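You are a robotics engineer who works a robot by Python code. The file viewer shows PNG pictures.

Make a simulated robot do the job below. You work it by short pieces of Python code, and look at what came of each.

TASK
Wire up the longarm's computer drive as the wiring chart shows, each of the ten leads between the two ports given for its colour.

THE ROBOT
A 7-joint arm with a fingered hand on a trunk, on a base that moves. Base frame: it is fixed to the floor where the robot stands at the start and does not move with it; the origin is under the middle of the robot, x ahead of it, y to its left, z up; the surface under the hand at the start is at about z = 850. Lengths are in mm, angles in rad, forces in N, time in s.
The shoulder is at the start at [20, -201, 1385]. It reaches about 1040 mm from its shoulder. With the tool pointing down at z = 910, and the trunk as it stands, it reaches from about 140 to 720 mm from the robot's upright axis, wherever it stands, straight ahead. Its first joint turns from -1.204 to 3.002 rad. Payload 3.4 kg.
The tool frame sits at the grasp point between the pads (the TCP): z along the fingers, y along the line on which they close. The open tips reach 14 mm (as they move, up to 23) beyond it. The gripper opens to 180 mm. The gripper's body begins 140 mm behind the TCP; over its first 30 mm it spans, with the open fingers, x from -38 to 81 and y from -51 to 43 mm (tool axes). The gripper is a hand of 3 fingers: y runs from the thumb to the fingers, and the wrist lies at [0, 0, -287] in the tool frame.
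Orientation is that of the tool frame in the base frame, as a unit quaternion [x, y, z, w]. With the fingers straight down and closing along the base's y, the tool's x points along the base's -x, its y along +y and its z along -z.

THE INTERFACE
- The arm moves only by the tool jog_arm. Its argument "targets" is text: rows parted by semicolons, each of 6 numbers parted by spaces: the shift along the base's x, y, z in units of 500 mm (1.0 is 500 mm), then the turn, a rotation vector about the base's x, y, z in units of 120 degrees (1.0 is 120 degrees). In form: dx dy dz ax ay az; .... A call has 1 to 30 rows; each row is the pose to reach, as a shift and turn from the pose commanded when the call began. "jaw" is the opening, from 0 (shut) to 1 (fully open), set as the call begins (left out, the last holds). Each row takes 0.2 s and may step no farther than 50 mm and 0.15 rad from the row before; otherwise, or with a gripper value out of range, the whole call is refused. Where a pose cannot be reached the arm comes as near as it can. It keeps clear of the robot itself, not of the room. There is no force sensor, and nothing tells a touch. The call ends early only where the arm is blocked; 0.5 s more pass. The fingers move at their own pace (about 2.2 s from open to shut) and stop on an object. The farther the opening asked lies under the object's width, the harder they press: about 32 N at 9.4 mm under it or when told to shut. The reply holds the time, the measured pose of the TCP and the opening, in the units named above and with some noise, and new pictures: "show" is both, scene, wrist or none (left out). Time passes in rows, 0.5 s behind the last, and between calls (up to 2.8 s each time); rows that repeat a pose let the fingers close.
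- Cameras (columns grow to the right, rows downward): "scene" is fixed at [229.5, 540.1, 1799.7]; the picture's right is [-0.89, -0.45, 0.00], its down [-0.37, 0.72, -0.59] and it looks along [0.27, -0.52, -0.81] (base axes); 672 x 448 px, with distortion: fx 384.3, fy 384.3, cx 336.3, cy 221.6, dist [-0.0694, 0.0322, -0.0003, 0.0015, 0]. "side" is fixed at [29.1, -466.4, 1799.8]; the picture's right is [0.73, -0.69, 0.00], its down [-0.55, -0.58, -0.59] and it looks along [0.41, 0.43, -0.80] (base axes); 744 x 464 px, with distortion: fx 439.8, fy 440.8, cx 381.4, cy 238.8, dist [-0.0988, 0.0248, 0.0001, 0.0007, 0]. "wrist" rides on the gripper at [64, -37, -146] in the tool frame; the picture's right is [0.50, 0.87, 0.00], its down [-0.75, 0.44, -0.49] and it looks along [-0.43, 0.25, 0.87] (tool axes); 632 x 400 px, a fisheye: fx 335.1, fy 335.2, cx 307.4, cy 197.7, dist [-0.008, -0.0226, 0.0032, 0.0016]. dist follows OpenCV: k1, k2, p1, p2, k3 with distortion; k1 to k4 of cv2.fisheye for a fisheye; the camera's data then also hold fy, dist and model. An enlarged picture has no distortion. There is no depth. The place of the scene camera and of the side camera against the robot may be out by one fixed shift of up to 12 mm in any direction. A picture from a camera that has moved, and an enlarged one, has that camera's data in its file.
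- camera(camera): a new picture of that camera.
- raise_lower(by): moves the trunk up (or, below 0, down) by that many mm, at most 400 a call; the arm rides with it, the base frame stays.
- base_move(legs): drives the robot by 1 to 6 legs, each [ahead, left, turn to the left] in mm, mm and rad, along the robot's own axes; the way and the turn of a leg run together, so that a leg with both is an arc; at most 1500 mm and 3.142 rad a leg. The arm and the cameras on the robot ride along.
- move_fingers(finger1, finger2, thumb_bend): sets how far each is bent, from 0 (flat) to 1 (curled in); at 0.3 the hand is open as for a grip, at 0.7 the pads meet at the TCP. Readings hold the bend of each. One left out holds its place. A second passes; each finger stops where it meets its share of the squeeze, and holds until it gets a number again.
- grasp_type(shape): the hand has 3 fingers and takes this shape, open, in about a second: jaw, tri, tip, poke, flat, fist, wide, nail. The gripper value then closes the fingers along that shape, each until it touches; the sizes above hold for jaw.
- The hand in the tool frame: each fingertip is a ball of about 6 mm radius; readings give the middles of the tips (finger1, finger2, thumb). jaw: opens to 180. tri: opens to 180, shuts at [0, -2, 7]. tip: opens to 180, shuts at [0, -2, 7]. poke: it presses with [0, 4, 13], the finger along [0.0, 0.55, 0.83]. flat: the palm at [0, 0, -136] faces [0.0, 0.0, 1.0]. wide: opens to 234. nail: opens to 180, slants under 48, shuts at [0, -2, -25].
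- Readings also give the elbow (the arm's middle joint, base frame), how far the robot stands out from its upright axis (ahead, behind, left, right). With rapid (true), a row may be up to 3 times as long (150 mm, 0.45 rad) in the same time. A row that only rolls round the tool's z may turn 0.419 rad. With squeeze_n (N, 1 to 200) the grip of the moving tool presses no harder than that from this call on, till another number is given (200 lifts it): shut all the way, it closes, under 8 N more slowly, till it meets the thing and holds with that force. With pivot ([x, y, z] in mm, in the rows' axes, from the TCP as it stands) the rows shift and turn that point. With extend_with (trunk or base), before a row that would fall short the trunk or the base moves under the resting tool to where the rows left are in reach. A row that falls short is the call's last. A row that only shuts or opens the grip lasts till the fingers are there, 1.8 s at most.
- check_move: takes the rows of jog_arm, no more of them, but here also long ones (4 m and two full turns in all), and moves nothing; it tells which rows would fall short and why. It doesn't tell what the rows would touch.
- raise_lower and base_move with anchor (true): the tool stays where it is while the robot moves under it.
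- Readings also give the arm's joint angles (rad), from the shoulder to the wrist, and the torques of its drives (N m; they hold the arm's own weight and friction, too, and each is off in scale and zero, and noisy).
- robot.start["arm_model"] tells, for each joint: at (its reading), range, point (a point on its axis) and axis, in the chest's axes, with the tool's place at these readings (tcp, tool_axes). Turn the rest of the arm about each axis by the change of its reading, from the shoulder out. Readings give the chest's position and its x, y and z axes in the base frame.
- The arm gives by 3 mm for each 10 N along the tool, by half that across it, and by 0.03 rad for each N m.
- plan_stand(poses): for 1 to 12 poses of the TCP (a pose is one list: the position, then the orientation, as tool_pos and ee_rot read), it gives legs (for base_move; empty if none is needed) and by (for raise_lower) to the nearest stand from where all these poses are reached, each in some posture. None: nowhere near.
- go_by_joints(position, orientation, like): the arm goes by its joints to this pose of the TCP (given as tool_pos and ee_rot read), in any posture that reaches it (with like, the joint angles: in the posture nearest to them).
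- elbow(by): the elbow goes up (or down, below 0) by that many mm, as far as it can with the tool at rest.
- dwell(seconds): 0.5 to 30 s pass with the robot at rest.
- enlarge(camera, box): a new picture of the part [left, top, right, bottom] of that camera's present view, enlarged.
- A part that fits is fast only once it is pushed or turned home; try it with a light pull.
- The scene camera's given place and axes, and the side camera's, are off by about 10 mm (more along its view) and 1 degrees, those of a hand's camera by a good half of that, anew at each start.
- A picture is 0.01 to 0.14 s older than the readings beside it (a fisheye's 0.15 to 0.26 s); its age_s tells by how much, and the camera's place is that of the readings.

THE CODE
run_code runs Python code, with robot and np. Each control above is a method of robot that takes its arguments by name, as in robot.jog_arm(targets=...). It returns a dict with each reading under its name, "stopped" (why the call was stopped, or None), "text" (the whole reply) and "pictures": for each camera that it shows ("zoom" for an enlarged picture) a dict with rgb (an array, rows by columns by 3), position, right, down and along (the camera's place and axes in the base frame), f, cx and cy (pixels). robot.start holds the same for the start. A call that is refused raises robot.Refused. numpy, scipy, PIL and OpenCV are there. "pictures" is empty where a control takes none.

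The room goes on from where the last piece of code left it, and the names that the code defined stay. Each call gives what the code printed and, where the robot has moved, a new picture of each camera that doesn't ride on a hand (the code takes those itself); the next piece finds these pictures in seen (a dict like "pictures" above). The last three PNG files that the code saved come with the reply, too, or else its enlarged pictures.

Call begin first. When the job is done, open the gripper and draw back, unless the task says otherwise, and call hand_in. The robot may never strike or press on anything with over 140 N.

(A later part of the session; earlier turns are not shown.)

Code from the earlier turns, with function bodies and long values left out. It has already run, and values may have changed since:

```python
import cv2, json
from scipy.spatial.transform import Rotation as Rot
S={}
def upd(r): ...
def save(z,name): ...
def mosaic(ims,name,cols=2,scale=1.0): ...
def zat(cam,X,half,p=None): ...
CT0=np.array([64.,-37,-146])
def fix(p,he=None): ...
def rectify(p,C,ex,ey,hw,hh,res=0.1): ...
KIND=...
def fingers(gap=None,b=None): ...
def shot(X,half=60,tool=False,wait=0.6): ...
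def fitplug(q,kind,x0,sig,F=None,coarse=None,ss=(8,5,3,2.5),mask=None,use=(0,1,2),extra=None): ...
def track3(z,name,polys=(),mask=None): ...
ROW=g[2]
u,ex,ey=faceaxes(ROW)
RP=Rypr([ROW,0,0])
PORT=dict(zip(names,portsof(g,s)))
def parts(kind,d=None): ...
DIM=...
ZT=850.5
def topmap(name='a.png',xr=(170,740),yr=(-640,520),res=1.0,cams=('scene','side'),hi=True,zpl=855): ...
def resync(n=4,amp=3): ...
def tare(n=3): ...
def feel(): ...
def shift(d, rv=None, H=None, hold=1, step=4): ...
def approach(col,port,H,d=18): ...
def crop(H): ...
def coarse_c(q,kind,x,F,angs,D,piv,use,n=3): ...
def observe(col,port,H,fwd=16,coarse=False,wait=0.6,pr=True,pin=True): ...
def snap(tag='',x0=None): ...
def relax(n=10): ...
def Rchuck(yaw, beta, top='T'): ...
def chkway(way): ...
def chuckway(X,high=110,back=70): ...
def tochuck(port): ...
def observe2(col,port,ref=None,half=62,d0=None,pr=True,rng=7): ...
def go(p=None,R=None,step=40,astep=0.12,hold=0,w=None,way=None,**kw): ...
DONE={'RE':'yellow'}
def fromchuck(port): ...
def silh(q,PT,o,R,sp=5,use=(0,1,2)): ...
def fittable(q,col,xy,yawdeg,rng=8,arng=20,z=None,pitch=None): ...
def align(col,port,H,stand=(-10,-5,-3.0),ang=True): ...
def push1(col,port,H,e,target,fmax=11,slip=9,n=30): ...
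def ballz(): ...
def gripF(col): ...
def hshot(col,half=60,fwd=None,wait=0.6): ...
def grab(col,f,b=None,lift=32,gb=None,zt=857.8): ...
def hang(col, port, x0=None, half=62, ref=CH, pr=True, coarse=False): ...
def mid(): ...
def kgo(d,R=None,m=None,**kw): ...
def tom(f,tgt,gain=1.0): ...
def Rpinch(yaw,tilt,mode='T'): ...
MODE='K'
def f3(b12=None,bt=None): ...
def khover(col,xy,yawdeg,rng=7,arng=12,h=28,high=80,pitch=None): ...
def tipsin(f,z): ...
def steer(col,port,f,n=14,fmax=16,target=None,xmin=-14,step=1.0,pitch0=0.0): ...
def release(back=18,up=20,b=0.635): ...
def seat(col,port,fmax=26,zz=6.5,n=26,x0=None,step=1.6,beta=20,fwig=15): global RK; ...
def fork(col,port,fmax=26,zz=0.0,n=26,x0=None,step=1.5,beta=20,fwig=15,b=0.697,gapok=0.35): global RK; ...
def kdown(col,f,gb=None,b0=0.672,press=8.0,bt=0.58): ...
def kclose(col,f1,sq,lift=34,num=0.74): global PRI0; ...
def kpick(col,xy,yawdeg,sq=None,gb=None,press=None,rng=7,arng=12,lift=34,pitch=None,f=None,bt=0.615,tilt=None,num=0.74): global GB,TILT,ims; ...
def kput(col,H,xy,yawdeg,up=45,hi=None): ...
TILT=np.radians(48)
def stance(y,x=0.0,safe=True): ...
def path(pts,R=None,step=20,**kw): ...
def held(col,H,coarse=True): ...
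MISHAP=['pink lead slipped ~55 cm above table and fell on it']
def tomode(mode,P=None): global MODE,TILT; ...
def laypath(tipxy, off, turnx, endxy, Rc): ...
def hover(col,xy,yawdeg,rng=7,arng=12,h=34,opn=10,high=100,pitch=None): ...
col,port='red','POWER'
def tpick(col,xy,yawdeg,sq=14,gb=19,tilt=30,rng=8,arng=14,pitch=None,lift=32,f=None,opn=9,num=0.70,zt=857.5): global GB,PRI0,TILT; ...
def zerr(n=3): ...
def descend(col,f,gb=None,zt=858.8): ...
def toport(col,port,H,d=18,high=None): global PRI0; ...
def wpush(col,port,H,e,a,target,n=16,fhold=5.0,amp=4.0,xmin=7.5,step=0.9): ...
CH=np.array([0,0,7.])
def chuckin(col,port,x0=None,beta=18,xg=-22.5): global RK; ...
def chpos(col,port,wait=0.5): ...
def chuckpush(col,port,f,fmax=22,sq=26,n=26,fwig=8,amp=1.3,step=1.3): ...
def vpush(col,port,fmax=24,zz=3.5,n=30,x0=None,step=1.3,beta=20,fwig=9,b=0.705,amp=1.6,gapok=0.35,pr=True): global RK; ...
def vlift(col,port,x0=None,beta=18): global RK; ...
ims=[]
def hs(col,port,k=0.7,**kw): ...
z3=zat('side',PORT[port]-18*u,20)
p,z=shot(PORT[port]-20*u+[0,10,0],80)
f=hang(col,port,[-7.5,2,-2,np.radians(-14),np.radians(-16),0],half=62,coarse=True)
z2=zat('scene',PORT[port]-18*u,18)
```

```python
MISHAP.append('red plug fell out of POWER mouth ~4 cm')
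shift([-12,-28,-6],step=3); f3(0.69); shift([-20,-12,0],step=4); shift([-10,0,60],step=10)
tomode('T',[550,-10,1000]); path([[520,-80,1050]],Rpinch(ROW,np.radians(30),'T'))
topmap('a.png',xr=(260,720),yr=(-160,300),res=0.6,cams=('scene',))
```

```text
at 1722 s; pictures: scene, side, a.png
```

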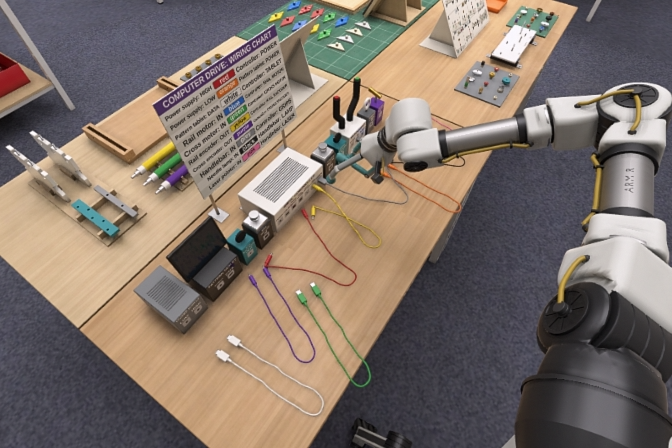

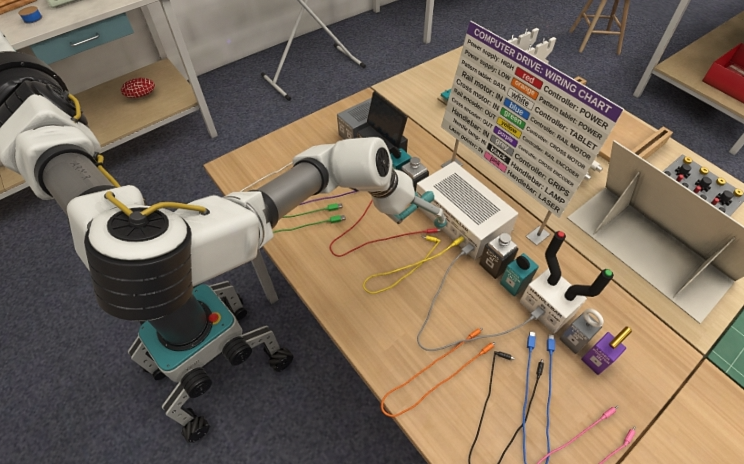

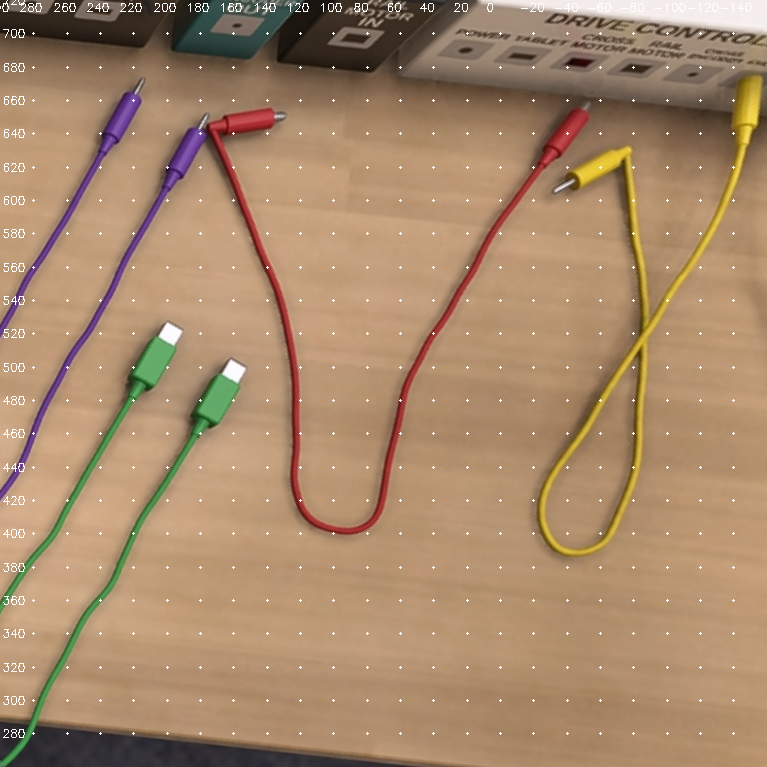

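```python
def drag(p0,pts,tilt=8,yaw=None,step=8):
    global TILT
    tomode('T'); R=Rpinch(ROW if yaw is None else yaw,np.radians(tilt),'T'); m=R.apply([0,3.7,7.])
    way=[(np.r_[S['p'][:2],max(S['p'][2],930)],S['R']),(np.array([*p0,930])-m,R)]; t=chkway(way+[(np.array([*p,857])-m,R) for p in [p0]+list(pts)])
    if not t.startswith('every'): print(t); raise Exception('reach')
    go(way=way); f3(0.703); go(np.array([*p0,ZT+14])-m,step=15,hold=1); resync(); tare(2); go(np.array([*p0,ZT+9])-m,step=5,hold=1)
    for i in range(7):
        go(S['p']+[0,0,-0.8],hold=1)
        if feel()[2]<-2: break
    z=S['p'][2]+0.7; print('touch',ballz()-ZT)
    go(way=[(np.r_[np.array(p)-m[:2],z],R) for p in pts],step=step); d=np.array(pts[-1])-np.array(([p0]+list(pts))[-2]); d=d/np.linalg.norm(d)
    go(S['p']-np.r_[8*d,-3],step=4); go(S['p']+[0,0,70],step=15)
drag((428,-50),[(350,-42)])
drag((430,91),[(305,84)])
path([[480,-120,1050]],Rpinch(ROW,np.radians(30),'T'))
topmap('a.png',xr=(240,700),yr=(-160,300),res=0.6,cams=('scene',))
```

```text
touch [5.59 5.87]
touch [6.4  5.56]
at 1761 s; pictures: scene, side, a.png
```

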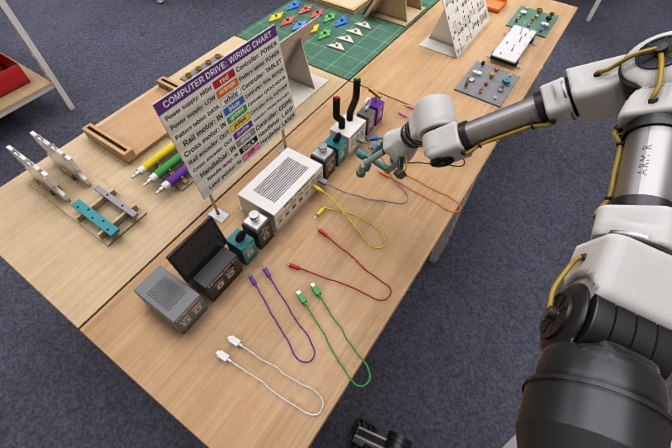

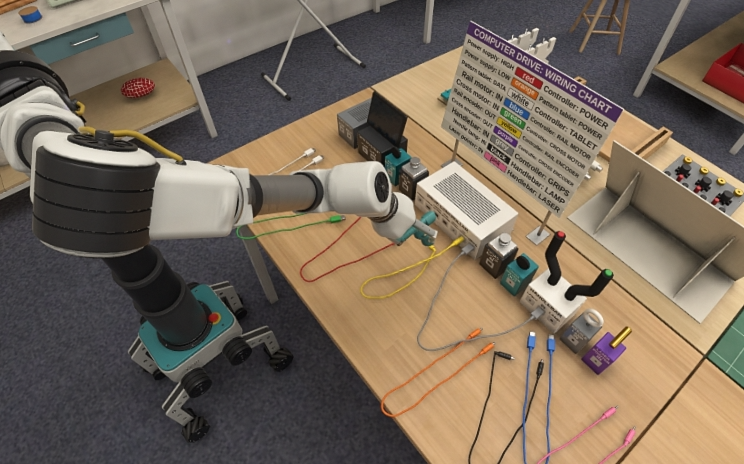

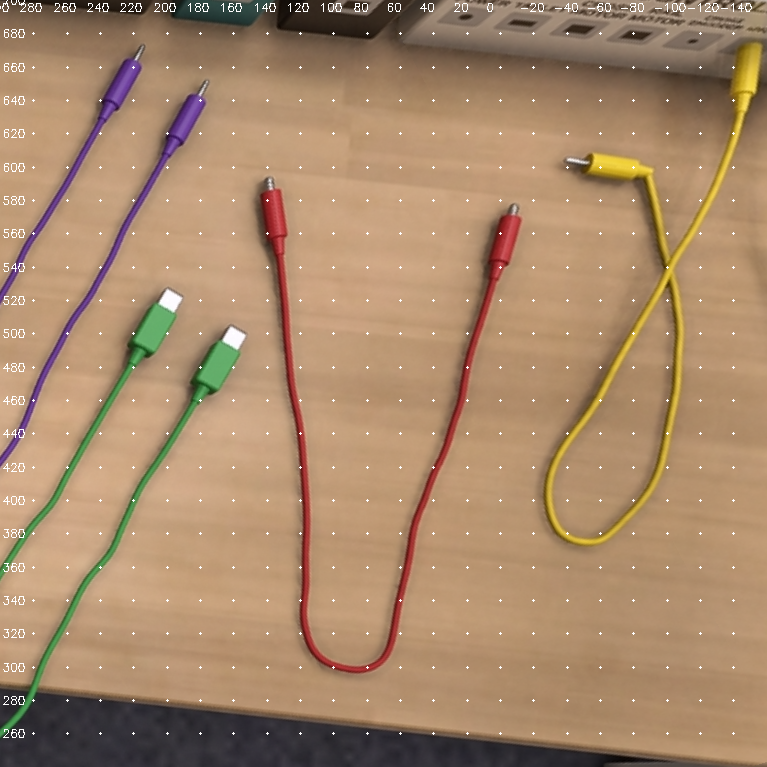

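```python
def stage1(col,port,H,e,a,target=None,fstop=4.6,n=26,amp=3.0):
    l=DIM[KIND[col]]['l']; target=target or (7.5 if KIND[col]=='jack' else 4.0); ims=[]; h0=H['x'][0]; k=0; hi=0; H['pri']=(H['at'][0],H['at'][1],0.5,0.7); emax=-9
    for i in range(n):
        free=e[0]<-0.9; L=H['x'][0]+l; F=H['F'][0]
        if free: d=[1.0,-0.6*e[1],-0.6*e[2]]
        else:
            w=amp*(1 if k%2==0 else -1)*(F>3); k+=F>3; da=np.radians(np.clip([w-a[0],0.6*(-1.0-a[1])],[-6,-2],[6,2]))*(e[0]>0.8)
            d=[1.1 if F<fstop else 0.4,-da[0]*L,da[1]*L]; H['x'][3:5]+=0.6*da
        shift(d); H,e,a=observe(col,port,H,pin=e[0]<-1.5,coarse=not free); ims.append(crop(H))
        hi=0 if e[0]>emax+0.5 else hi+(H['F'][0]>fstop-0.5); emax=max(emax,e[0]) if hi==0 else emax
        if e[0]>target or hi>=3 or H['x'][0]<max(h0-8.5,9.5) or H['good']<0.28 or abs(a[0])>8 or abs(a[1])>8: break
        if e[0]<0.8 and H['F'][0]>3 and np.hypot(e[1],e[2])>1.3: print('MISSED'); break
    print(S['last']['fingertips'][:2]); mosaic([ims[0],ims[len(ims)//2],ims[-1]],'a.png',cols=3,scale=0.85); return H,e,a
def letgo(col,port,e):
    l=DIM[KIND[col]]['l']
    if e[0]<4: shift([0,0,-1.5])
    else: relax(2)
    fingers(gap=DIM[KIND[col]]['w']+11); shift([-16,0,16],step=5); d=max(e[0]+0.6,1.5); pit=np.radians(-8 if d<4 else -3)
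    f=hang(col,port,[d-l,0,(l-d)*np.sin(pit),0,pit,0],half=60,coarse=True); save(f['im'],'b.png'); return f
col,port='red','POWER'
H=tpick(col,(571,-8),-15,zt=859.3,gb=21)
H,e,a=toport(col,port,H); H,e,a=stage1(col,port,H,e,a)
```

```text
hover [567.03  -5.07 856.44] ypr [-15.93   0.07   0.  ] good 0.95 rms 0.45 sync [ 1.05 -0.06 -0.1 ] elbow [65.4, -63.0, 1242.0]
zerr [ 0.3 -1.   0.6]
down [567.59  -5.04 856.44] ypr [-15.85   0.16  -0.01] good 0.93 rms 0.44 [[-17.1, 16.7, 2.8], [-17.5, -17.9, 4.0]] [-0.9  0.3  0.5]
closed [[9.9, 4.3, 9.3], [-10.2, 5.2, 9.2]] [-1.6  0.9 -2.9]
held [18.78  1.21 -4.67] ypr [2.04 0.45 0.  ] good 0.57 rms 0.40 [ 0.5 -4.5] [[10.2, 3.5, 8.8], [-9.3, 4.7, 8.0]] [0.68, 0.68]
e [-18.12   0.11  -0.58] ang [ 0.7 -0.   0.2] hand 19.0 [ 0.4 -4.9] [3.  0.3] g 0.56 ncc 0.98 F [-0.2  0.2  0.1]
e [-9.63  0.31 -0.23] ang [ 0.8 -0.2  0.2] hand 18.9 [ 0.3 -4.9] [3.2 0.1] g 0.58 ncc 0.97 F [-0.2  0.2  0.3]
e [-5.24  0.43 -0.06] ang [ 0.9 -0.3  0.1] hand 19.0 [ 0.3 -4.9] [3.3 0.1] g 0.57 ncc 0.97 F [-0.3  0.2  0.3]
e [-3.22 -0.26  0.18] ang [ 0.9 -0.3  0.3] hand 18.9 [ 0.4 -4.9] [3.2 0.1] g 0.58 ncc 0.98 F [-1.   0.6  1.2]
e [-2.02 -0.62 -0.27] ang [ 0.8 -0.2  0.3] hand 18.9 [ 0.4 -4.9] [3.3 0.2] g 0.58 ncc 0.96 F [-0.3  0.2  0.4]
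e [-0.53 -0.38 -0.02] ang [ 0.8 -0.1  0.2] hand 18.9 [ 0.4 -4.9] [3.2 0.2] g 0.58 ncc 0.98 F [-0.5  0.3  0.7]
e [-0.17 -0.1   0.07] ang [1.3 0.5 0.3] hand 18.7 [ 0.4 -4.9] [3.7 0.9] g 0.56 ncc 0.98 F [-0.1  0.2  0.7]
e [ 0.01 -0.05  0.11] ang [1.7 1.1 0.2] hand 18.4 [ 0.4 -4.9] [4.2 1.4] g 0.58 ncc 0.98 F [-0.2  0.4  1.1]
e [0.37 0.01 0.2 ] ang [ 1.1 -0.1  0.2] hand 17.8 [ 0.5 -5. ] [3.6 0.2] g 0.56 ncc 0.99 F [1.1 0.3 0.3]
e [0.57 0.16 0.36] ang [0.6 0.7 0.3] hand 17.1 [ 0.5 -5. ] [2.9 1.1] g 0.56 ncc 0.98 F [1.7 0.3 0.5]
e [1.11 0.16 0.39] ang [1.2 1.1 0.3] hand 16.5 [ 0.6 -5.2] [3.6 1.5] g 0.53 ncc 0.98 F [1.4 0.3 0.9]
e [1.4  0.11 0.34] ang [ 0.9 -0.8  0.2] hand 16.0 [ 0.5 -5.1] [ 3.3 -0.5] g 0.53 ncc 0.99 F [ 2.8 -0.   0.5]
e [1.78 0.11 0.34] ang [-0.5 -2.2  0.2] hand 15.4 [ 0.4 -5.1] [ 1.9 -2. ] g 0.53 ncc 0.96 F [3.4 0.1 0.5]
e [1.95 0.21 0.47] ang [ 2.8 -2.   0.2] hand 14.6 [ 0.6 -5.3] [ 5.1 -1.7] g 0.50 ncc 0.97 F [3.6 0.1 1.1]
e [2.11 0.27 0.53] ang [-2.3 -0.7  0.3] hand 14.2 [ 0.3 -5.1] [ 0.1 -0.5] g 0.49 ncc 0.97 F [3.1 0.4 1.4]
e [2.64 0.17 0.47] ang [ 2.1 -1.3  0.2] hand 13.6 [ 0.7 -5.4] [ 4.4 -1.1] g 0.46 ncc 0.97 F [ 4.4 -0.   0.8]
e [2.54 0.25 0.57] ang [-1.5 -1.   0.2] hand 13.0 [ 0.4 -5.2] [ 0.9 -0.9] g 0.46 ncc 0.95 F [5.1 0.1 0.6]
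e [2.9  0.17 0.48] ang [ 1.1 -1.8  0.1] hand 12.9 [ 0.6 -5.4] [ 3.5 -1.6] g 0.45 ncc 0.98 F [4.5 0.  1.5]
e [2.75 0.24 0.55] ang [-0.9 -1.9  0.2] hand 12.1 [ 0.4 -5.3] [ 1.5 -1.8] g 0.45 ncc 0.98 F [5.  0.1 1.3]
[[9.4, -1.2, 8.0], [-10.3, 0.9, 7.9]]
at 1809 s; pictures: scene, side, a.png
```

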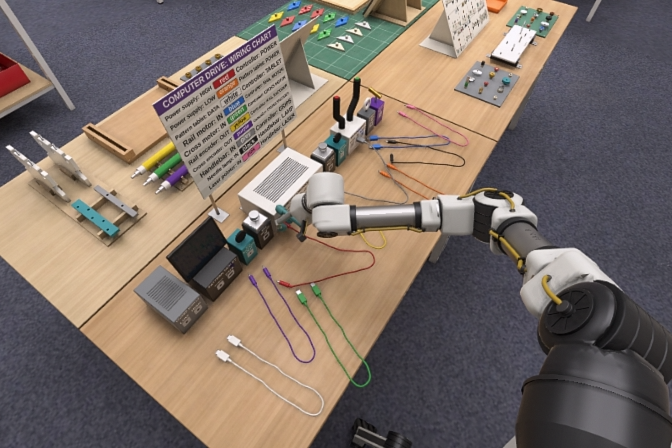

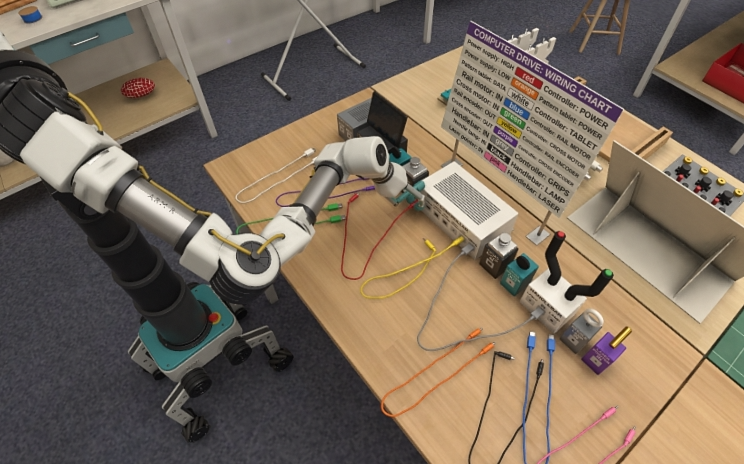

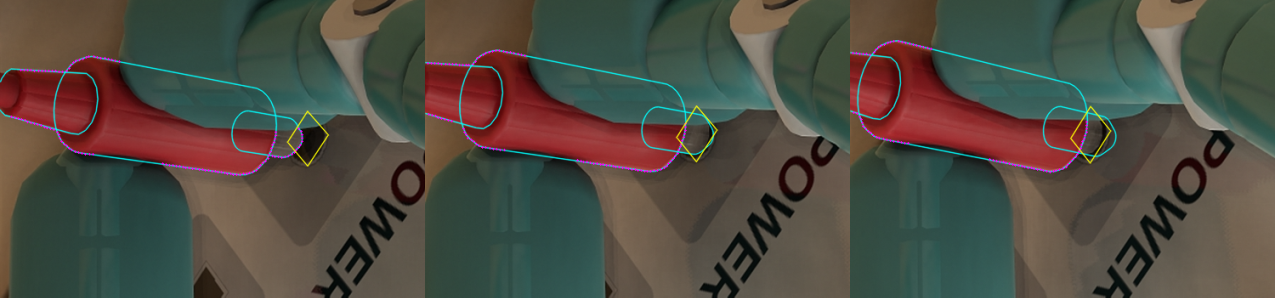

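```python
def rot_about(C,rv,d=(0,0,0),hold=1):
    Q=Rot.from_rotvec(RP.apply(rv)); return go(C+Q.apply(S['p']-C)+RP.apply(d),Q*S['R'],step=4,astep=0.05,hold=hold)
def chuckpush(col,port,f,fpush=13,fmax=20,sq=26,n=34,fwig=7,amp=3.5,step=1.2,bt=0.695,extra=3.0):
    l=DIM[KIND[col]]['l']; S['X']=f['X']; ims=[]; gap0=l-f['depth']
    f3(0.66,0.665); go(hold=1,squeeze_n=sq); f3(0.74,bt); upd(robot.dwell(seconds=0.6)); print('grip',S['last']['fingertips'],np.round(feel(),1))
    m,z,sc=chpos(col,port); m0=m.copy(); ims.append(z['rgb'][100:560,100:560]); W=[(1,0),(-1,0),(0,0.7),(0,-0.7)]; s=''; k=0; F=feel(); w=np.zeros(2); hist=[]; lim=fpush; ok=True
    for i in range(n):
        w2=np.radians(np.array(W[k%4])*amp)*(F[0]>fwig); k+=F[0]>fwig; L=-m[0]+2; want=np.array([-w[0]*L,w[1]*L])
        dx=0.0 if i==0 else float(np.clip((lim-F[0])*0.45,-0.6,step)); corr=np.clip(0.5*(want-m[1:]),-1,1)
        rot_about(S['p']+S['R'].apply(CH)+L*u,[0,w2[1]-w[1],w2[0]-w[0]],[dx,*corr]); w=w2; mp=m; m,z,sc=chpos(col,port); F=feel(); adv=m[0]-m0[0]; hist.append(adv)
        T=np.array(S['last']['fingertips']); s+=' [%.1f %.1f %.1f|%.0f,%.0f]'%(adv,m[1],m[2],F[0],F[2])
        if T[:2,1].mean()<1.5 or abs(m[2])>4.5 or abs(m[1])>4.5 or T[0,0]-T[1,0]<13: print('POP'); ok=False; break
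        if len(hist)>4 and F[0]>lim-3 and hist[-1]-hist[-5]<0.5:
            if lim>=fmax: break
            lim=min(fmax,lim+3.5); hist=[]
        if adv>gap0+extra+F[0]*0.12: break
    print('gap0 %.1f'%gap0,s); ims.append(z['rgb'][100:560,100:560]); print(S['last']['fingertips'])
    if w.any(): rot_about(S['p']+S['R'].apply(CH)+(-m[0]+2)*u,[0,-w[1],-w[0]])
    relax(16); f3(0.635,0.60); shift([-14,0,5]); f=findin(col,port); ims.append(f['im'][100:560,100:560])
    mosaic(ims,'a.png',cols=3); return f
def findin(col,port,half=58):
    l=DIM[KIND[col]]['l']; k=KIND[col]; p,z=shot(PORT[port]-16*u,half); q=fix(z)
    X,sc,vis=track3(z,port,silh(q,parts(k),PORT[port]+RP.apply([-3,0,0]),RP)[3]); x0=np.zeros(6)
    D=np.array([[a,0,0] for a in np.arange(-l,1.1,0.5)]); st=coarse_c(q,k,x0,(X,RP),[np.radians([a,b,0]) for a in np.arange(-6,7,2) for b in np.arange(-14,7,2.5)],D,2,(0,2),n=3)
    fs=[fitplug(q,k,x,[10,.5,.5,.3,.3,.03],F=(X,RP),use=(0,2),ss=(6,4,2.5)) for x in st]; x=max(fs,key=lambda f:f['good'])['x']
    f=hang(col,port,x,half=half); f['gap']=l-f['depth']; print('GAP %.1f'%f['gap']); return f
f=letgo(col,port,e)
if f['good']>0.6 and f['depth']>1.5:
    f=chuckin(col,port); f=chuckpush(col,port,f)
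```

```text
depth 3.7 ang [-0.3 -5.6 -0.1] tips [[-20.6, 20.8, 24.8], [-22.4, -18.6, 23.9], [-0.5, -0.3, 83.1]] g 0.88 ncc 0.98 F [ 0.4 -0.  -0.4]
depth 3.5 ang [-0.  -5.3 -0.1] tips [[-48.4, -17.6, 8.6], [-47.6, 20.4, 8.5], [-31.0, 1.4, 44.8]] g 0.98 ncc 0.85 F [-5.9 -5.8 -0.6]
depth 3.7 ang [-0.2 -5.7 -0.5] tips [[-43.7, -19.7, -8.4], [-43.0, 18.3, -8.2], [-26.0, -0.9, 27.7]] g 0.94 ncc 0.88 F [-7.2 -6.2 -0.3]
depth 3.7 ang [-0.2 -5.7 -0.8] tips [[-28.3, -18.9, -9.7], [-27.6, 19.1, -9.4], [-10.6, -0.3, 26.5]] g 0.98 ncc 0.79 F [-4.4 -5.7 -1.1]
depth 3.6 ang [ 0.  -5.7 -0.3] tips [[-27.8, -19.4, -9.8], [-27.0, 18.6, -9.8], [-10.1, -0.5, 26.3]] g 0.97 ncc 0.75 F [-4.3 -5.6 -1. ]
grip [[7.6, 5.7, 5.0], [-7.5, 6.1, 5.8], [-0.2, -9.0, 8.1]] [ 0.4  0.1 -2.6]
POP
gap0 5.6  [0.2 0.2 -1.2|0,-2] [0.6 0.4 -0.7|3,-2] [0.7 0.1 -0.3|4,-2] [1.0 0.0 -0.2|7,-3] [1.5 0.3 -0.8|7,-3] [2.2 -1.2 -0.8|11,-4] [3.0 1.8 0.1|8,-2] [3.5 0.2 1.1|10,-3] [4.3 0.4 -0.7|13,-4] [4.6 -1.1 -0.1|14,-4] [5.2 1.3 0.2|9,-3] [6.4 0.1 0.9|10,-3] [7.3 0.2 -0.6|11,-4] [7.4 -1.6 -0.1|13,-5] [8.4 0.6 1.1|11,-3] [8.9 0.1 1.1|12,-4] [9.1 -0.2 0.4|13,-6] [16.6 -5.9 2.4|5,-3]
[[3.7, 2.2, 3.4], [-0.2, 8.6, 4.2], [-0.7, -9.1, 7.8]]
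depth 8.5 ang [-3.1  1.9  0.9] tips [[-28.1, -21.7, -8.0], [-30.8, 17.8, -9.6], [-17.2, -1.4, 29.5]] g 0.70 ncc 0.80 F [-1.2  0.3  0.7]
GAP 0.7
at 1870 s; pictures: scene, side, b.png, a.png
```

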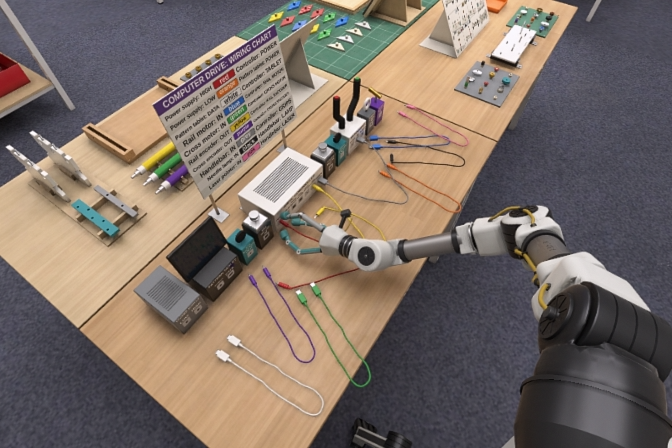

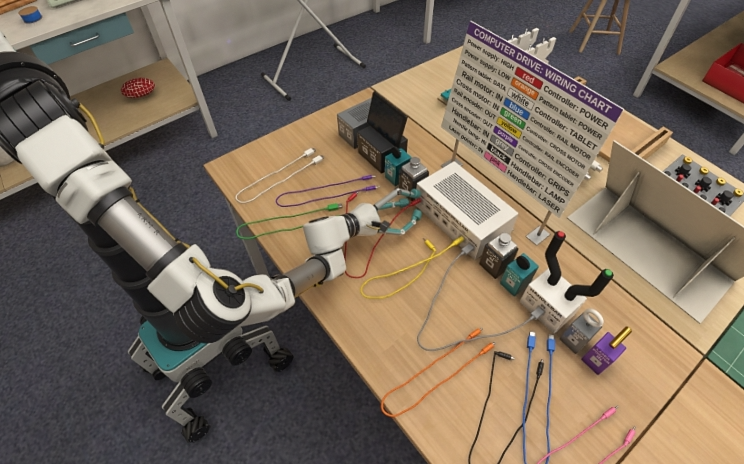

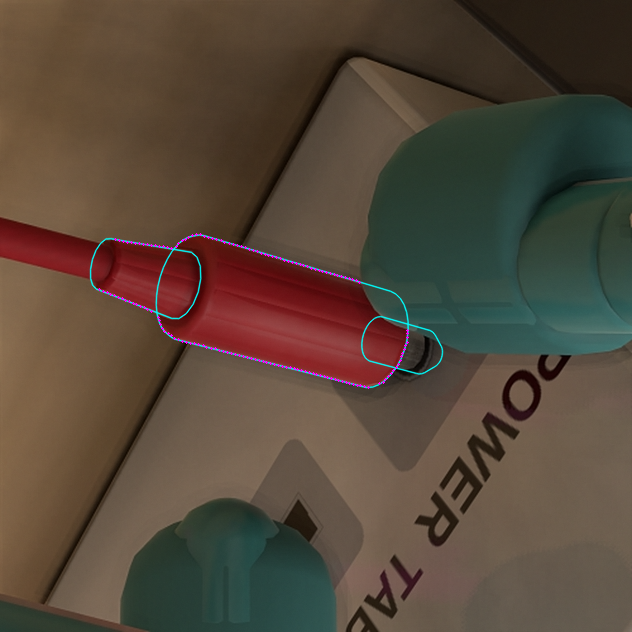

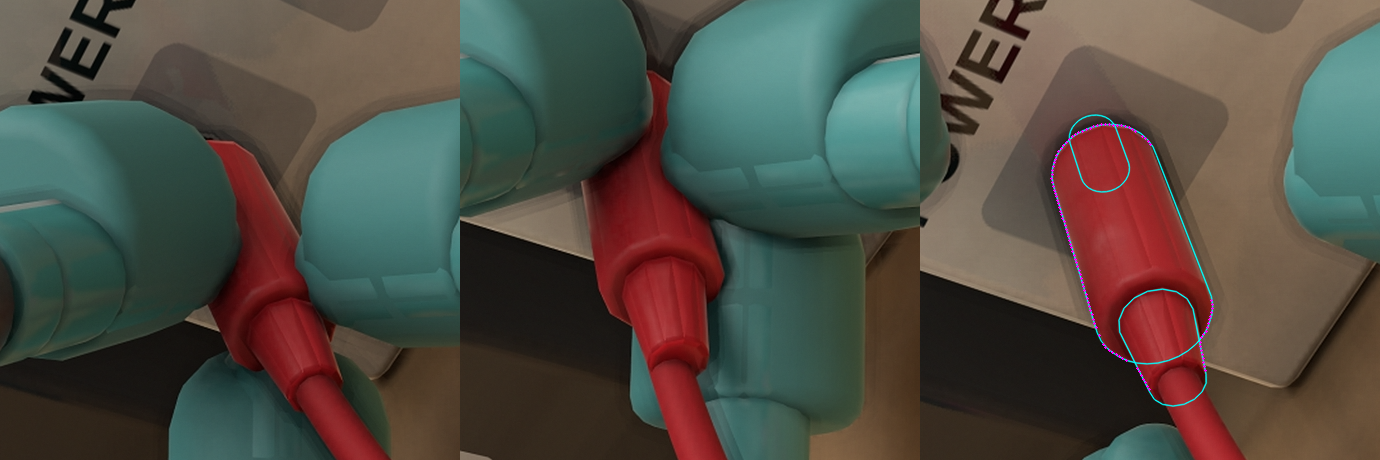

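```python
shift([-12,2,12]); f3(0.58,0.55); f=findin(col,port,half=48)
z2=zat('scene',PORT[port]-10*u,13); z3=zat('side',PORT[port]-10*u,15); mosaic([f['im'],z2,z3],'a.png',cols=3,scale=0.75)
```

```text
depth 8.7 ang [-3.4  1.8 -0.2] tips [[-42.6, -33.4, -3.0], [-45.9, 29.1, -3.1], [-27.6, -0.9, 52.4]] g 0.67 ncc 0.85 F [-1.5  0.1  0.4]
GAP 0.6
at 1873 s; pictures: scene, side, a.png
```

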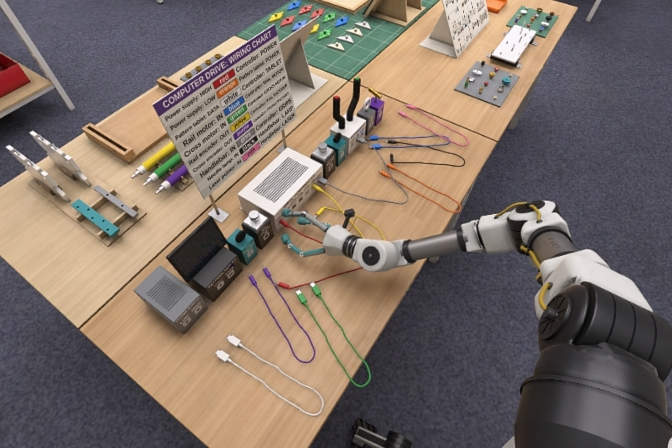

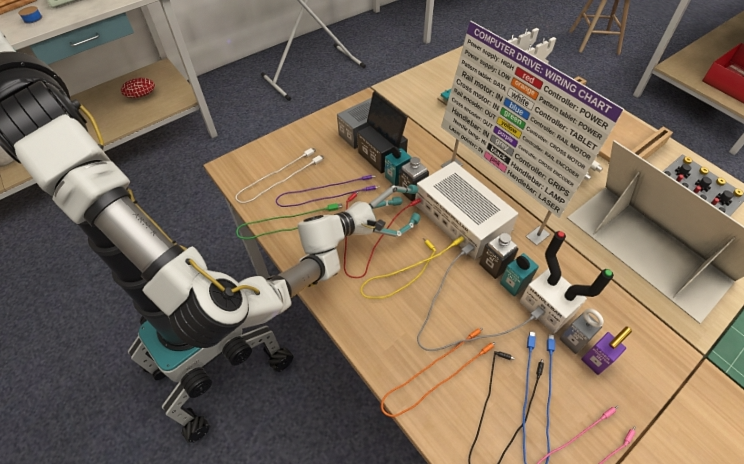

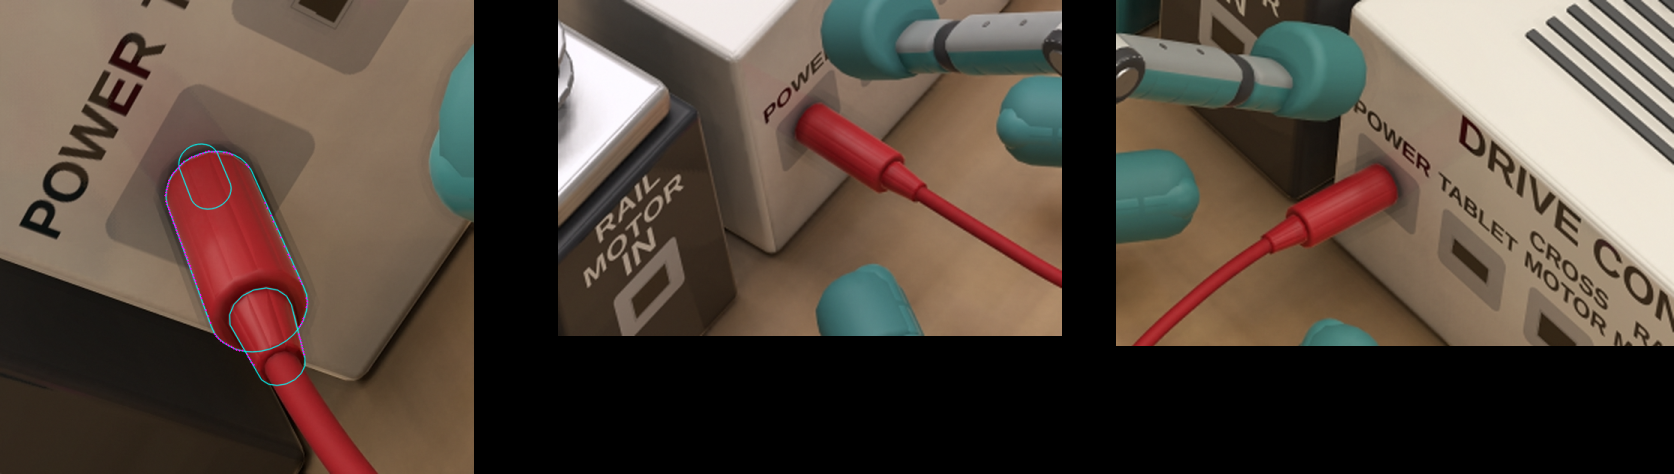

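```python
f=vpush(col,port,fmax=21,zz=4.0,fwig=12,amp=1.0,n=18)
shift([-8,0,6]); f3(0.58,0.55); f=findin(col,port,half=48); save(f['im'],'b.png')
```

```text
depth 8.7 ang [-3.3  1.7  0.1] tips [[-42.7, -18.5, 6.5], [-44.3, 19.7, 6.6], [-30.3, 1.0, 46.0]] g 0.79 ncc 0.86 F [-2.1  0.7  1.4]
 [d8.2 a-2,0 m-37.9,2.2,6.4 F-2,1 g0.4] [d8.1 a-1,1 m-36.7,2.2,6.3 F-0,0 g0.4] [d7.7 a-1,0 m-35.9,2.3,5.5 F2,0 g0.4] [d8.1 a-4,-4 m-34.8,2.3,4.7 F1,-0 g0.4] [d8.1 a-1,-3 m-33.4,2.9,5.5 F3,0 g0.5] [d8.0 a-1,-2 m-35.1,2.8,5.4 F7,-1 g0.5] [d7.7 a4,1 m-34.5,0.3,4.9 F8,-2 g0.5] [d7.7 a2,0 m-35.4,0.3,4.6 F13,-3 g0.5] [d7.8 a1,-2 m-33.9,1.2,5.0 F14,-2 g0.5] [d7.8 a1,-2 m-34.2,-0.1,3.8 F14,-4 g0.5] [d7.7 a1,-2 m-34.1,0.0,4.2 F18,-4 g0.5] [d7.7 a2,-2 m-33.7,0.5,3.7 F19,-5 g0.5] [d7.5 a3,-2 m-34.8,1.7,3.6 F24,-7 g0.5]
[[6.4, 3.5, 7.6], [-4.7, 3.1, 7.9]]
depth 8.3 ang [-0.  -4.3  0.2] tips [[-49.1, -20.2, 8.8], [-47.5, 19.0, 8.0], [-30.4, -0.5, 46.3]] g 0.95 ncc 0.83 F [ 0.3 -0.5 -0.1]
GAP 0.9
depth 8.3 ang [-0.  -4.4 -0.2] tips [[-59.7, -30.8, 9.4], [-58.4, 31.0, 9.9], [-35.6, 0.0, 62.2]] g 0.96 ncc 0.82 F [-2.  -0.6  0.7]
GAP 0.9
at 1911 s; pictures: scene, side, a.png, b.png
```

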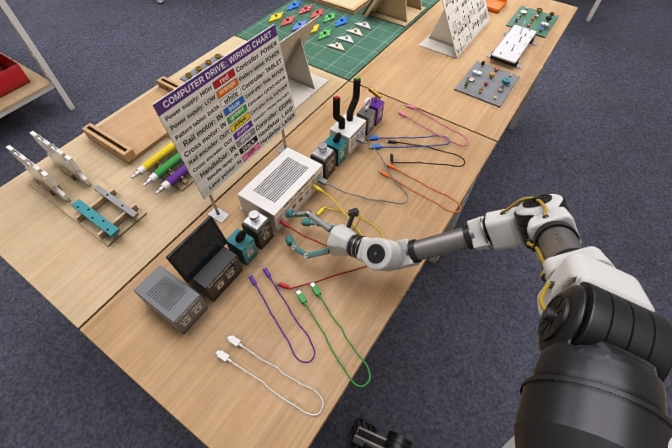

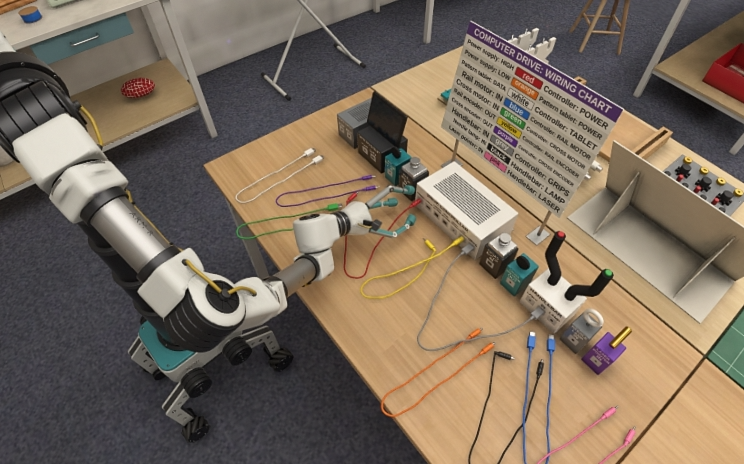

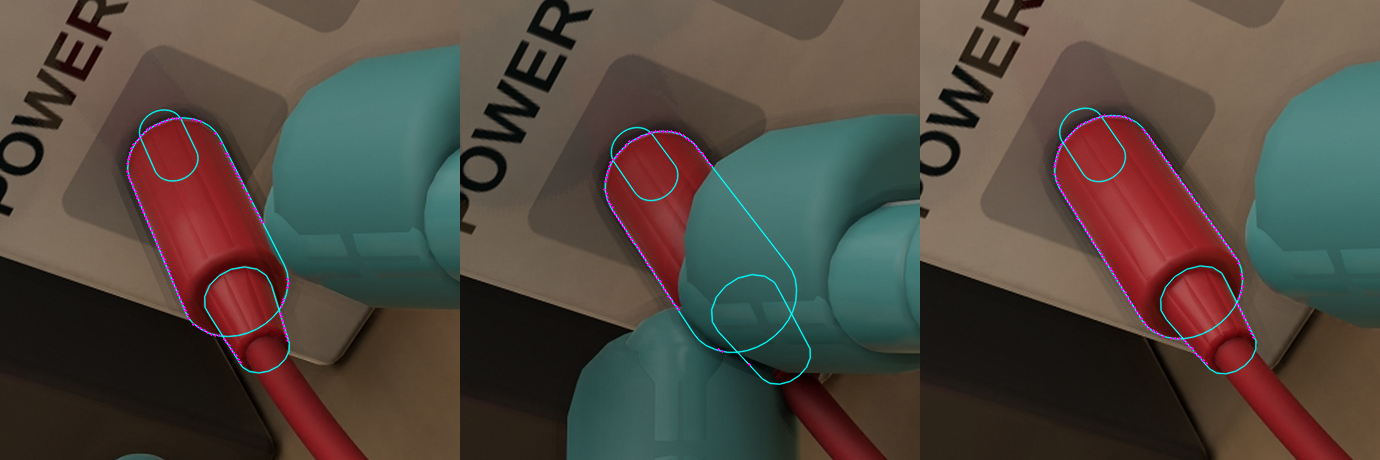

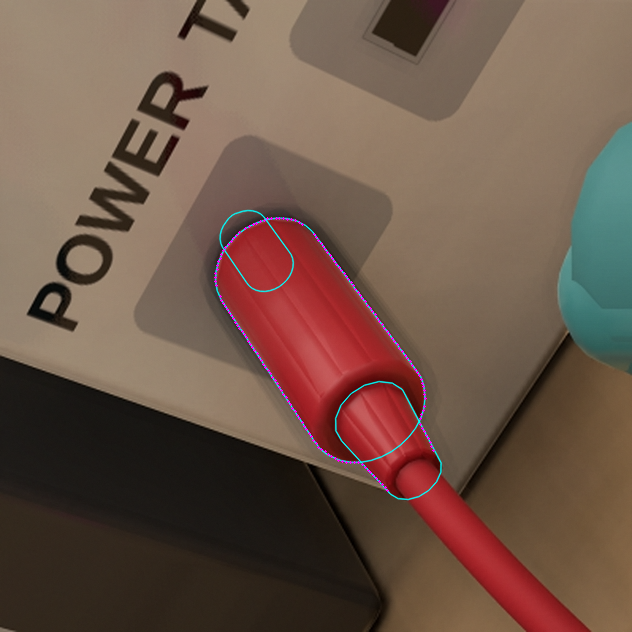

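```python
def topcheck(ports,ztcp=935,half=34,name='a.png',out=4.0,cols=3):
    # wrist camera in the plane of the panel, looking down on each plug
    R=Rpinch(ROW,np.radians(0),MODE); ims=[]
    if MODE!='K': tomode('K'); R=Rpinch(ROW,0,'K')
    f3(0.69,0.68)
    for i,port in enumerate(ports):
        C=PORT[port]-out*u+RP.apply([0,-22,0]); P=C-R.apply(CT0); P[2]=ztcp
        if i==0:
            way=[(S['p']-20*u+[0,0,max(0,ztcp+20-S['p'][2])],S['R']),(P-40*u+[0,0,20],R),(P,R)]
        else: way=[(P,R)]
        t=chkway(way)
        if not t.startswith('every'): print(port,t); continue
        go(way=way,step=25,hold=1); p,z=shot(PORT[port]-3*u,half,wait=0.8); q=fix(z)
        im=rectify(q,PORT[port]-4*u+[0,0,3],-RP.apply([0,1,0]),-u,16,12,0.06)[0]; im=np.clip(im.astype(float)*min(2.5,150/np.percentile(im,75)),0,255).astype(np.uint8); cv2.putText(im,port,(5,20),0,0.7,(255,255,255),2); ims.append(im)
        cv2.line(im,(10,380),(10,380-83),(255,255,255),2)
    go(S['p']-40*u+[0,0,25]); mosaic(ims,name,cols=cols)
topcheck(['POWER','RE','GRIPS'])
```

```text
GRIPS would fall short: row 1 (row 1: joint 7 at its end (1 is at the shoulder); short by 29.0 mm and 0.0 rad; another posture of the arm reaches the last pose; with extend_with the robot looks for a place from which the rows are in reach)
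at 1921 s; pictures: scene, side, a.png
```

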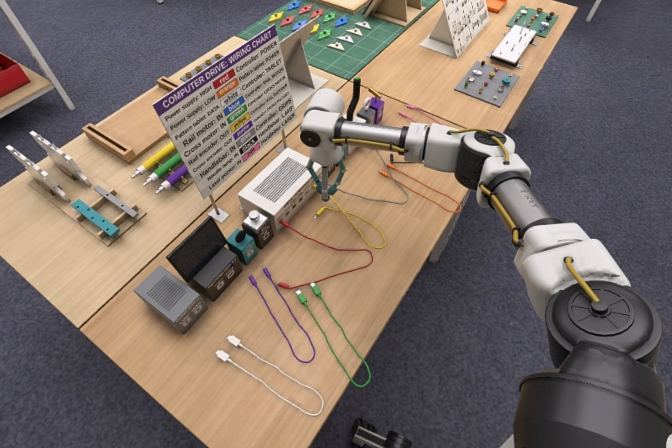

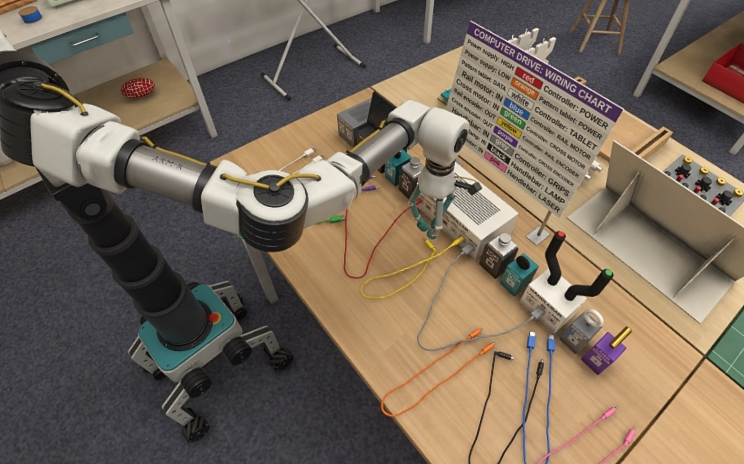

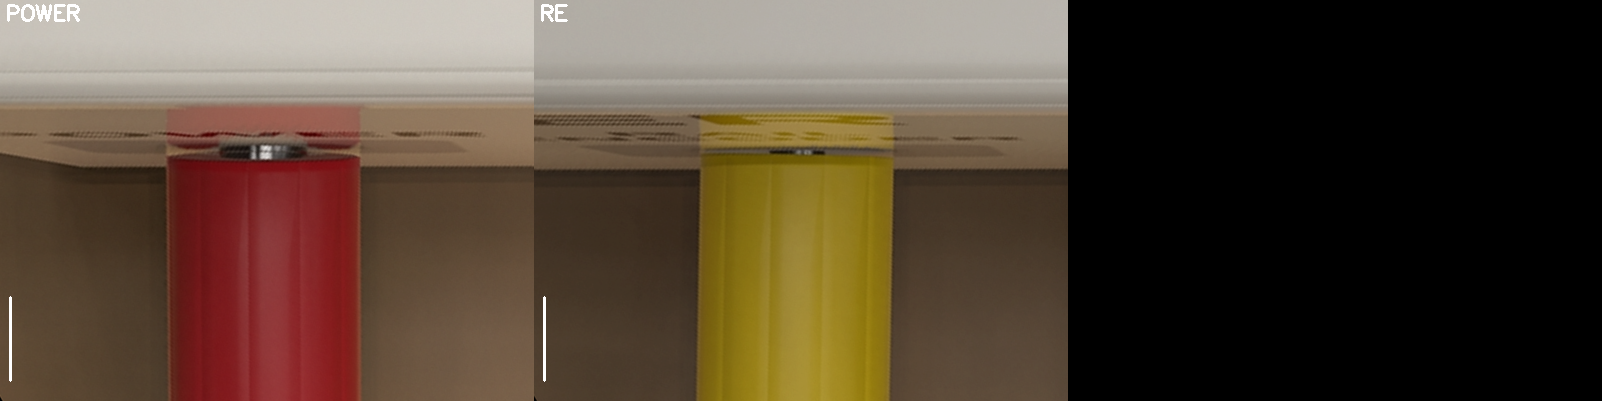

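```python
DONE['POWER']='red'
tomode('T',[550,-20,1000]); path([[480,-150,1060]],Rpinch(ROW,np.radians(30),'T'))
topmap('a.png',xr=(260,720),yr=(-160,360),res=0.6,cams=('scene',))
```

```text
would fall short: row 1 (row 1: joint 7 at its end (1 is at the shoulder); short by 147.0 mm and 2.897 rad; another posture of the arm reaches the last pose; with extend_with the robot looks for a place from which the rows are in reach)
Traceback (most recent call last):
  File "code160", line 2, in <module>
    tomode('T',[550,-20,1000]); path([[480,-150,1060]],Rpinch(ROW,np.radians(30),'T'))
                                ~~~~^^^^^^^^^^^^^^^^^^^^^^^^^^^^^^^^^^^^^^^^^^^^^^^^^^
  File "code126", line 3, in path
    if not t.startswith('every'): print(t); raise Exception('reach')
                                            ^^^^^^^^^^^^^^^^^^^^^^^^
Exception: reach
at 1924 s; pictures: scene, side
```

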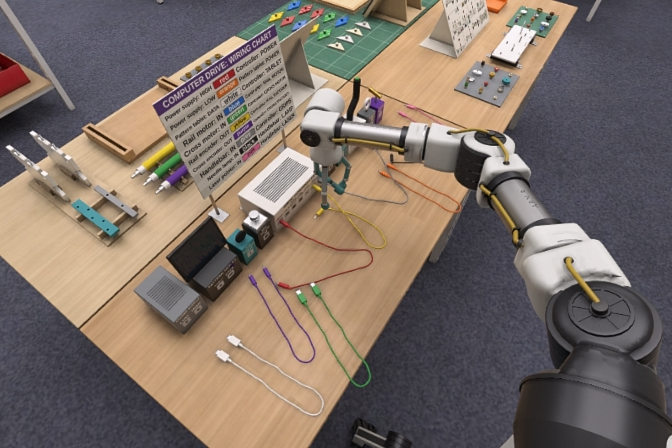

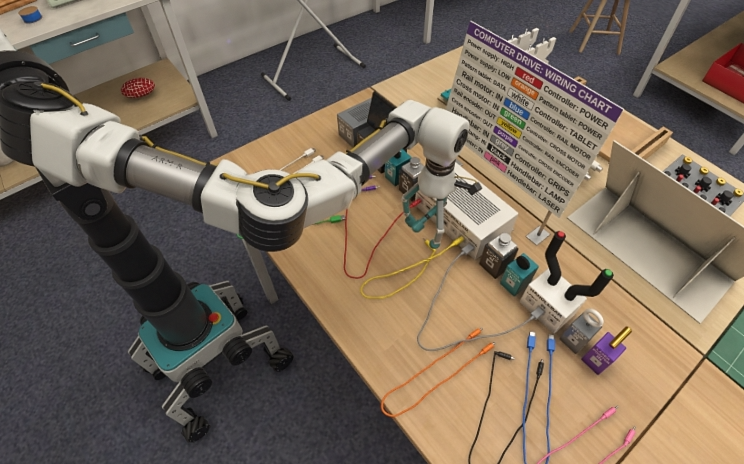

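```python
def tomode(mode,P=None):
    global MODE
    by=S['last']['robot x, y, heading'][1]
    P=np.array([550,np.clip(S['p'][1],by-560,by-380),1000.]) if P is None else np.array(P,float)
    if MODE!=mode:
        Rm=Rpinch(ROW,np.radians(45),'T'); Rs=[Rm,Rm*Rot.from_rotvec([0,0,-np.pi/2]),Rm*Rot.from_rotvec([0,0,-np.pi*0.999])]
        if mode=='T': Rs=Rs[::-1]
        way=[(np.r_[S['p'][:2],max(S['p'][2],P[2]-20)],S['R'])]+[(P,R) for R in Rs]; t=chkway(way)
        if not t.startswith('every'): print(t); raise Exception('reach')
        go(way=way,astep=0.14,step=30)
    MODE=mode
    tb=S['last']['bend'][2]
    if mode=='T' and tb<0.9: f3(0.55); f3(None,1.0); upd(robot.dwell(seconds=0.8))
    if mode=='K' and tb>0.8: f3(0.55); f3(None,0.56); upd(robot.dwell(seconds=0.8))
MODE='K'; tomode('T',[550,-20,1000]); path([[480,-150,1060]],Rpinch(ROW,np.radians(30),'T'))
topmap('a.png',xr=(260,720),yr=(-160,360),res=0.6,cams=('scene',))
```

```text
at 1933 s; pictures: scene, side, a.png
```

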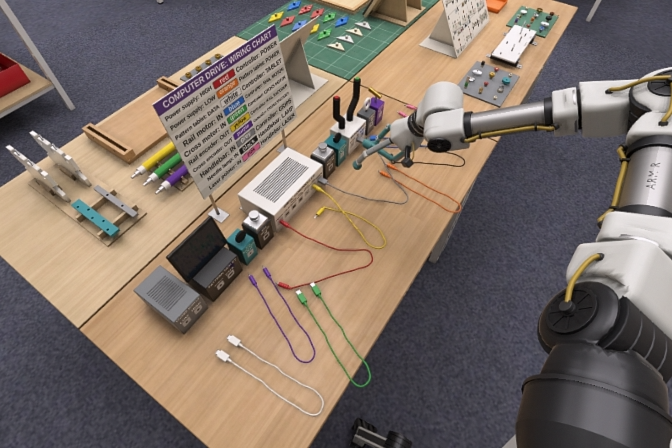

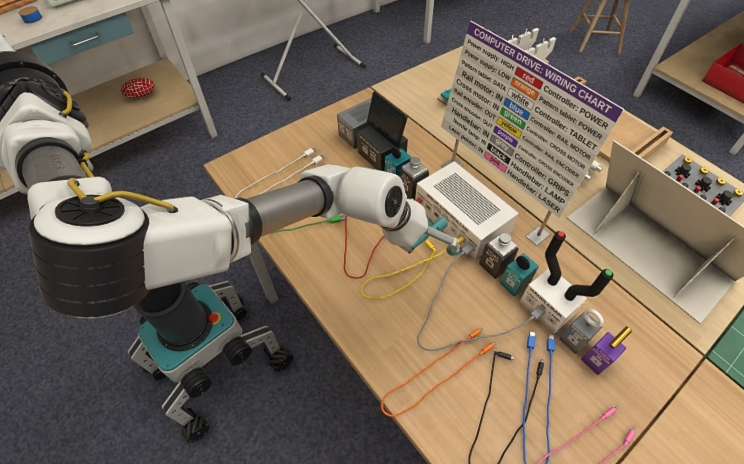

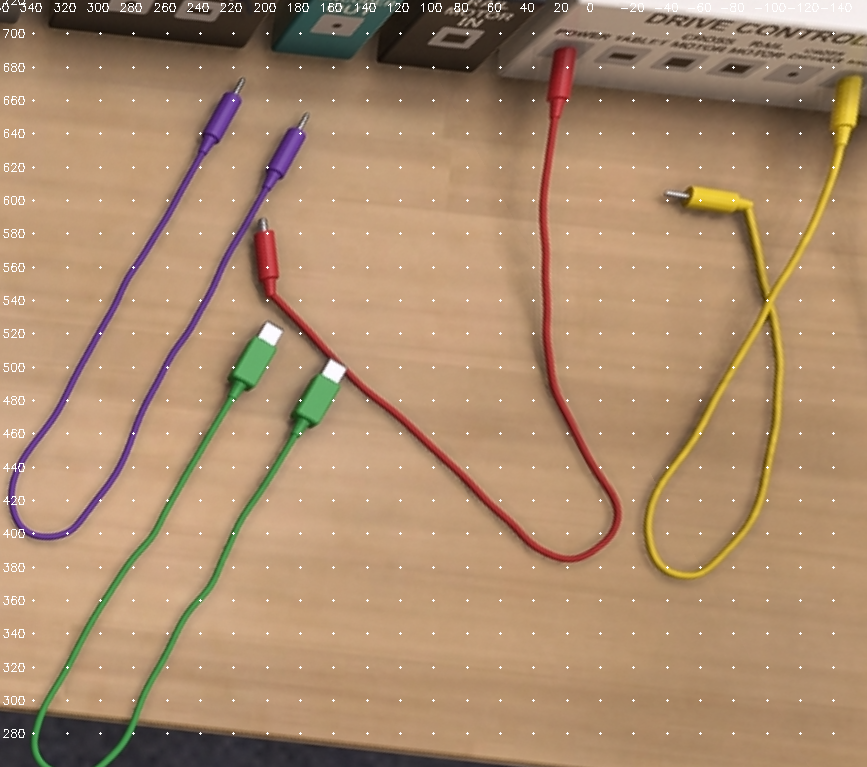

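```python
drag((408,-58),[(322,-50)],step=6)
path([[480,-170,1060]],Rpinch(ROW,np.radians(30),'T'))
topmap('a.png',xr=(280,700),yr=(-220,100),res=0.6,cams=('scene',))
```

```text
touch [4.56 4.7 ]
at 1953 s; pictures: scene, side, a.png
```

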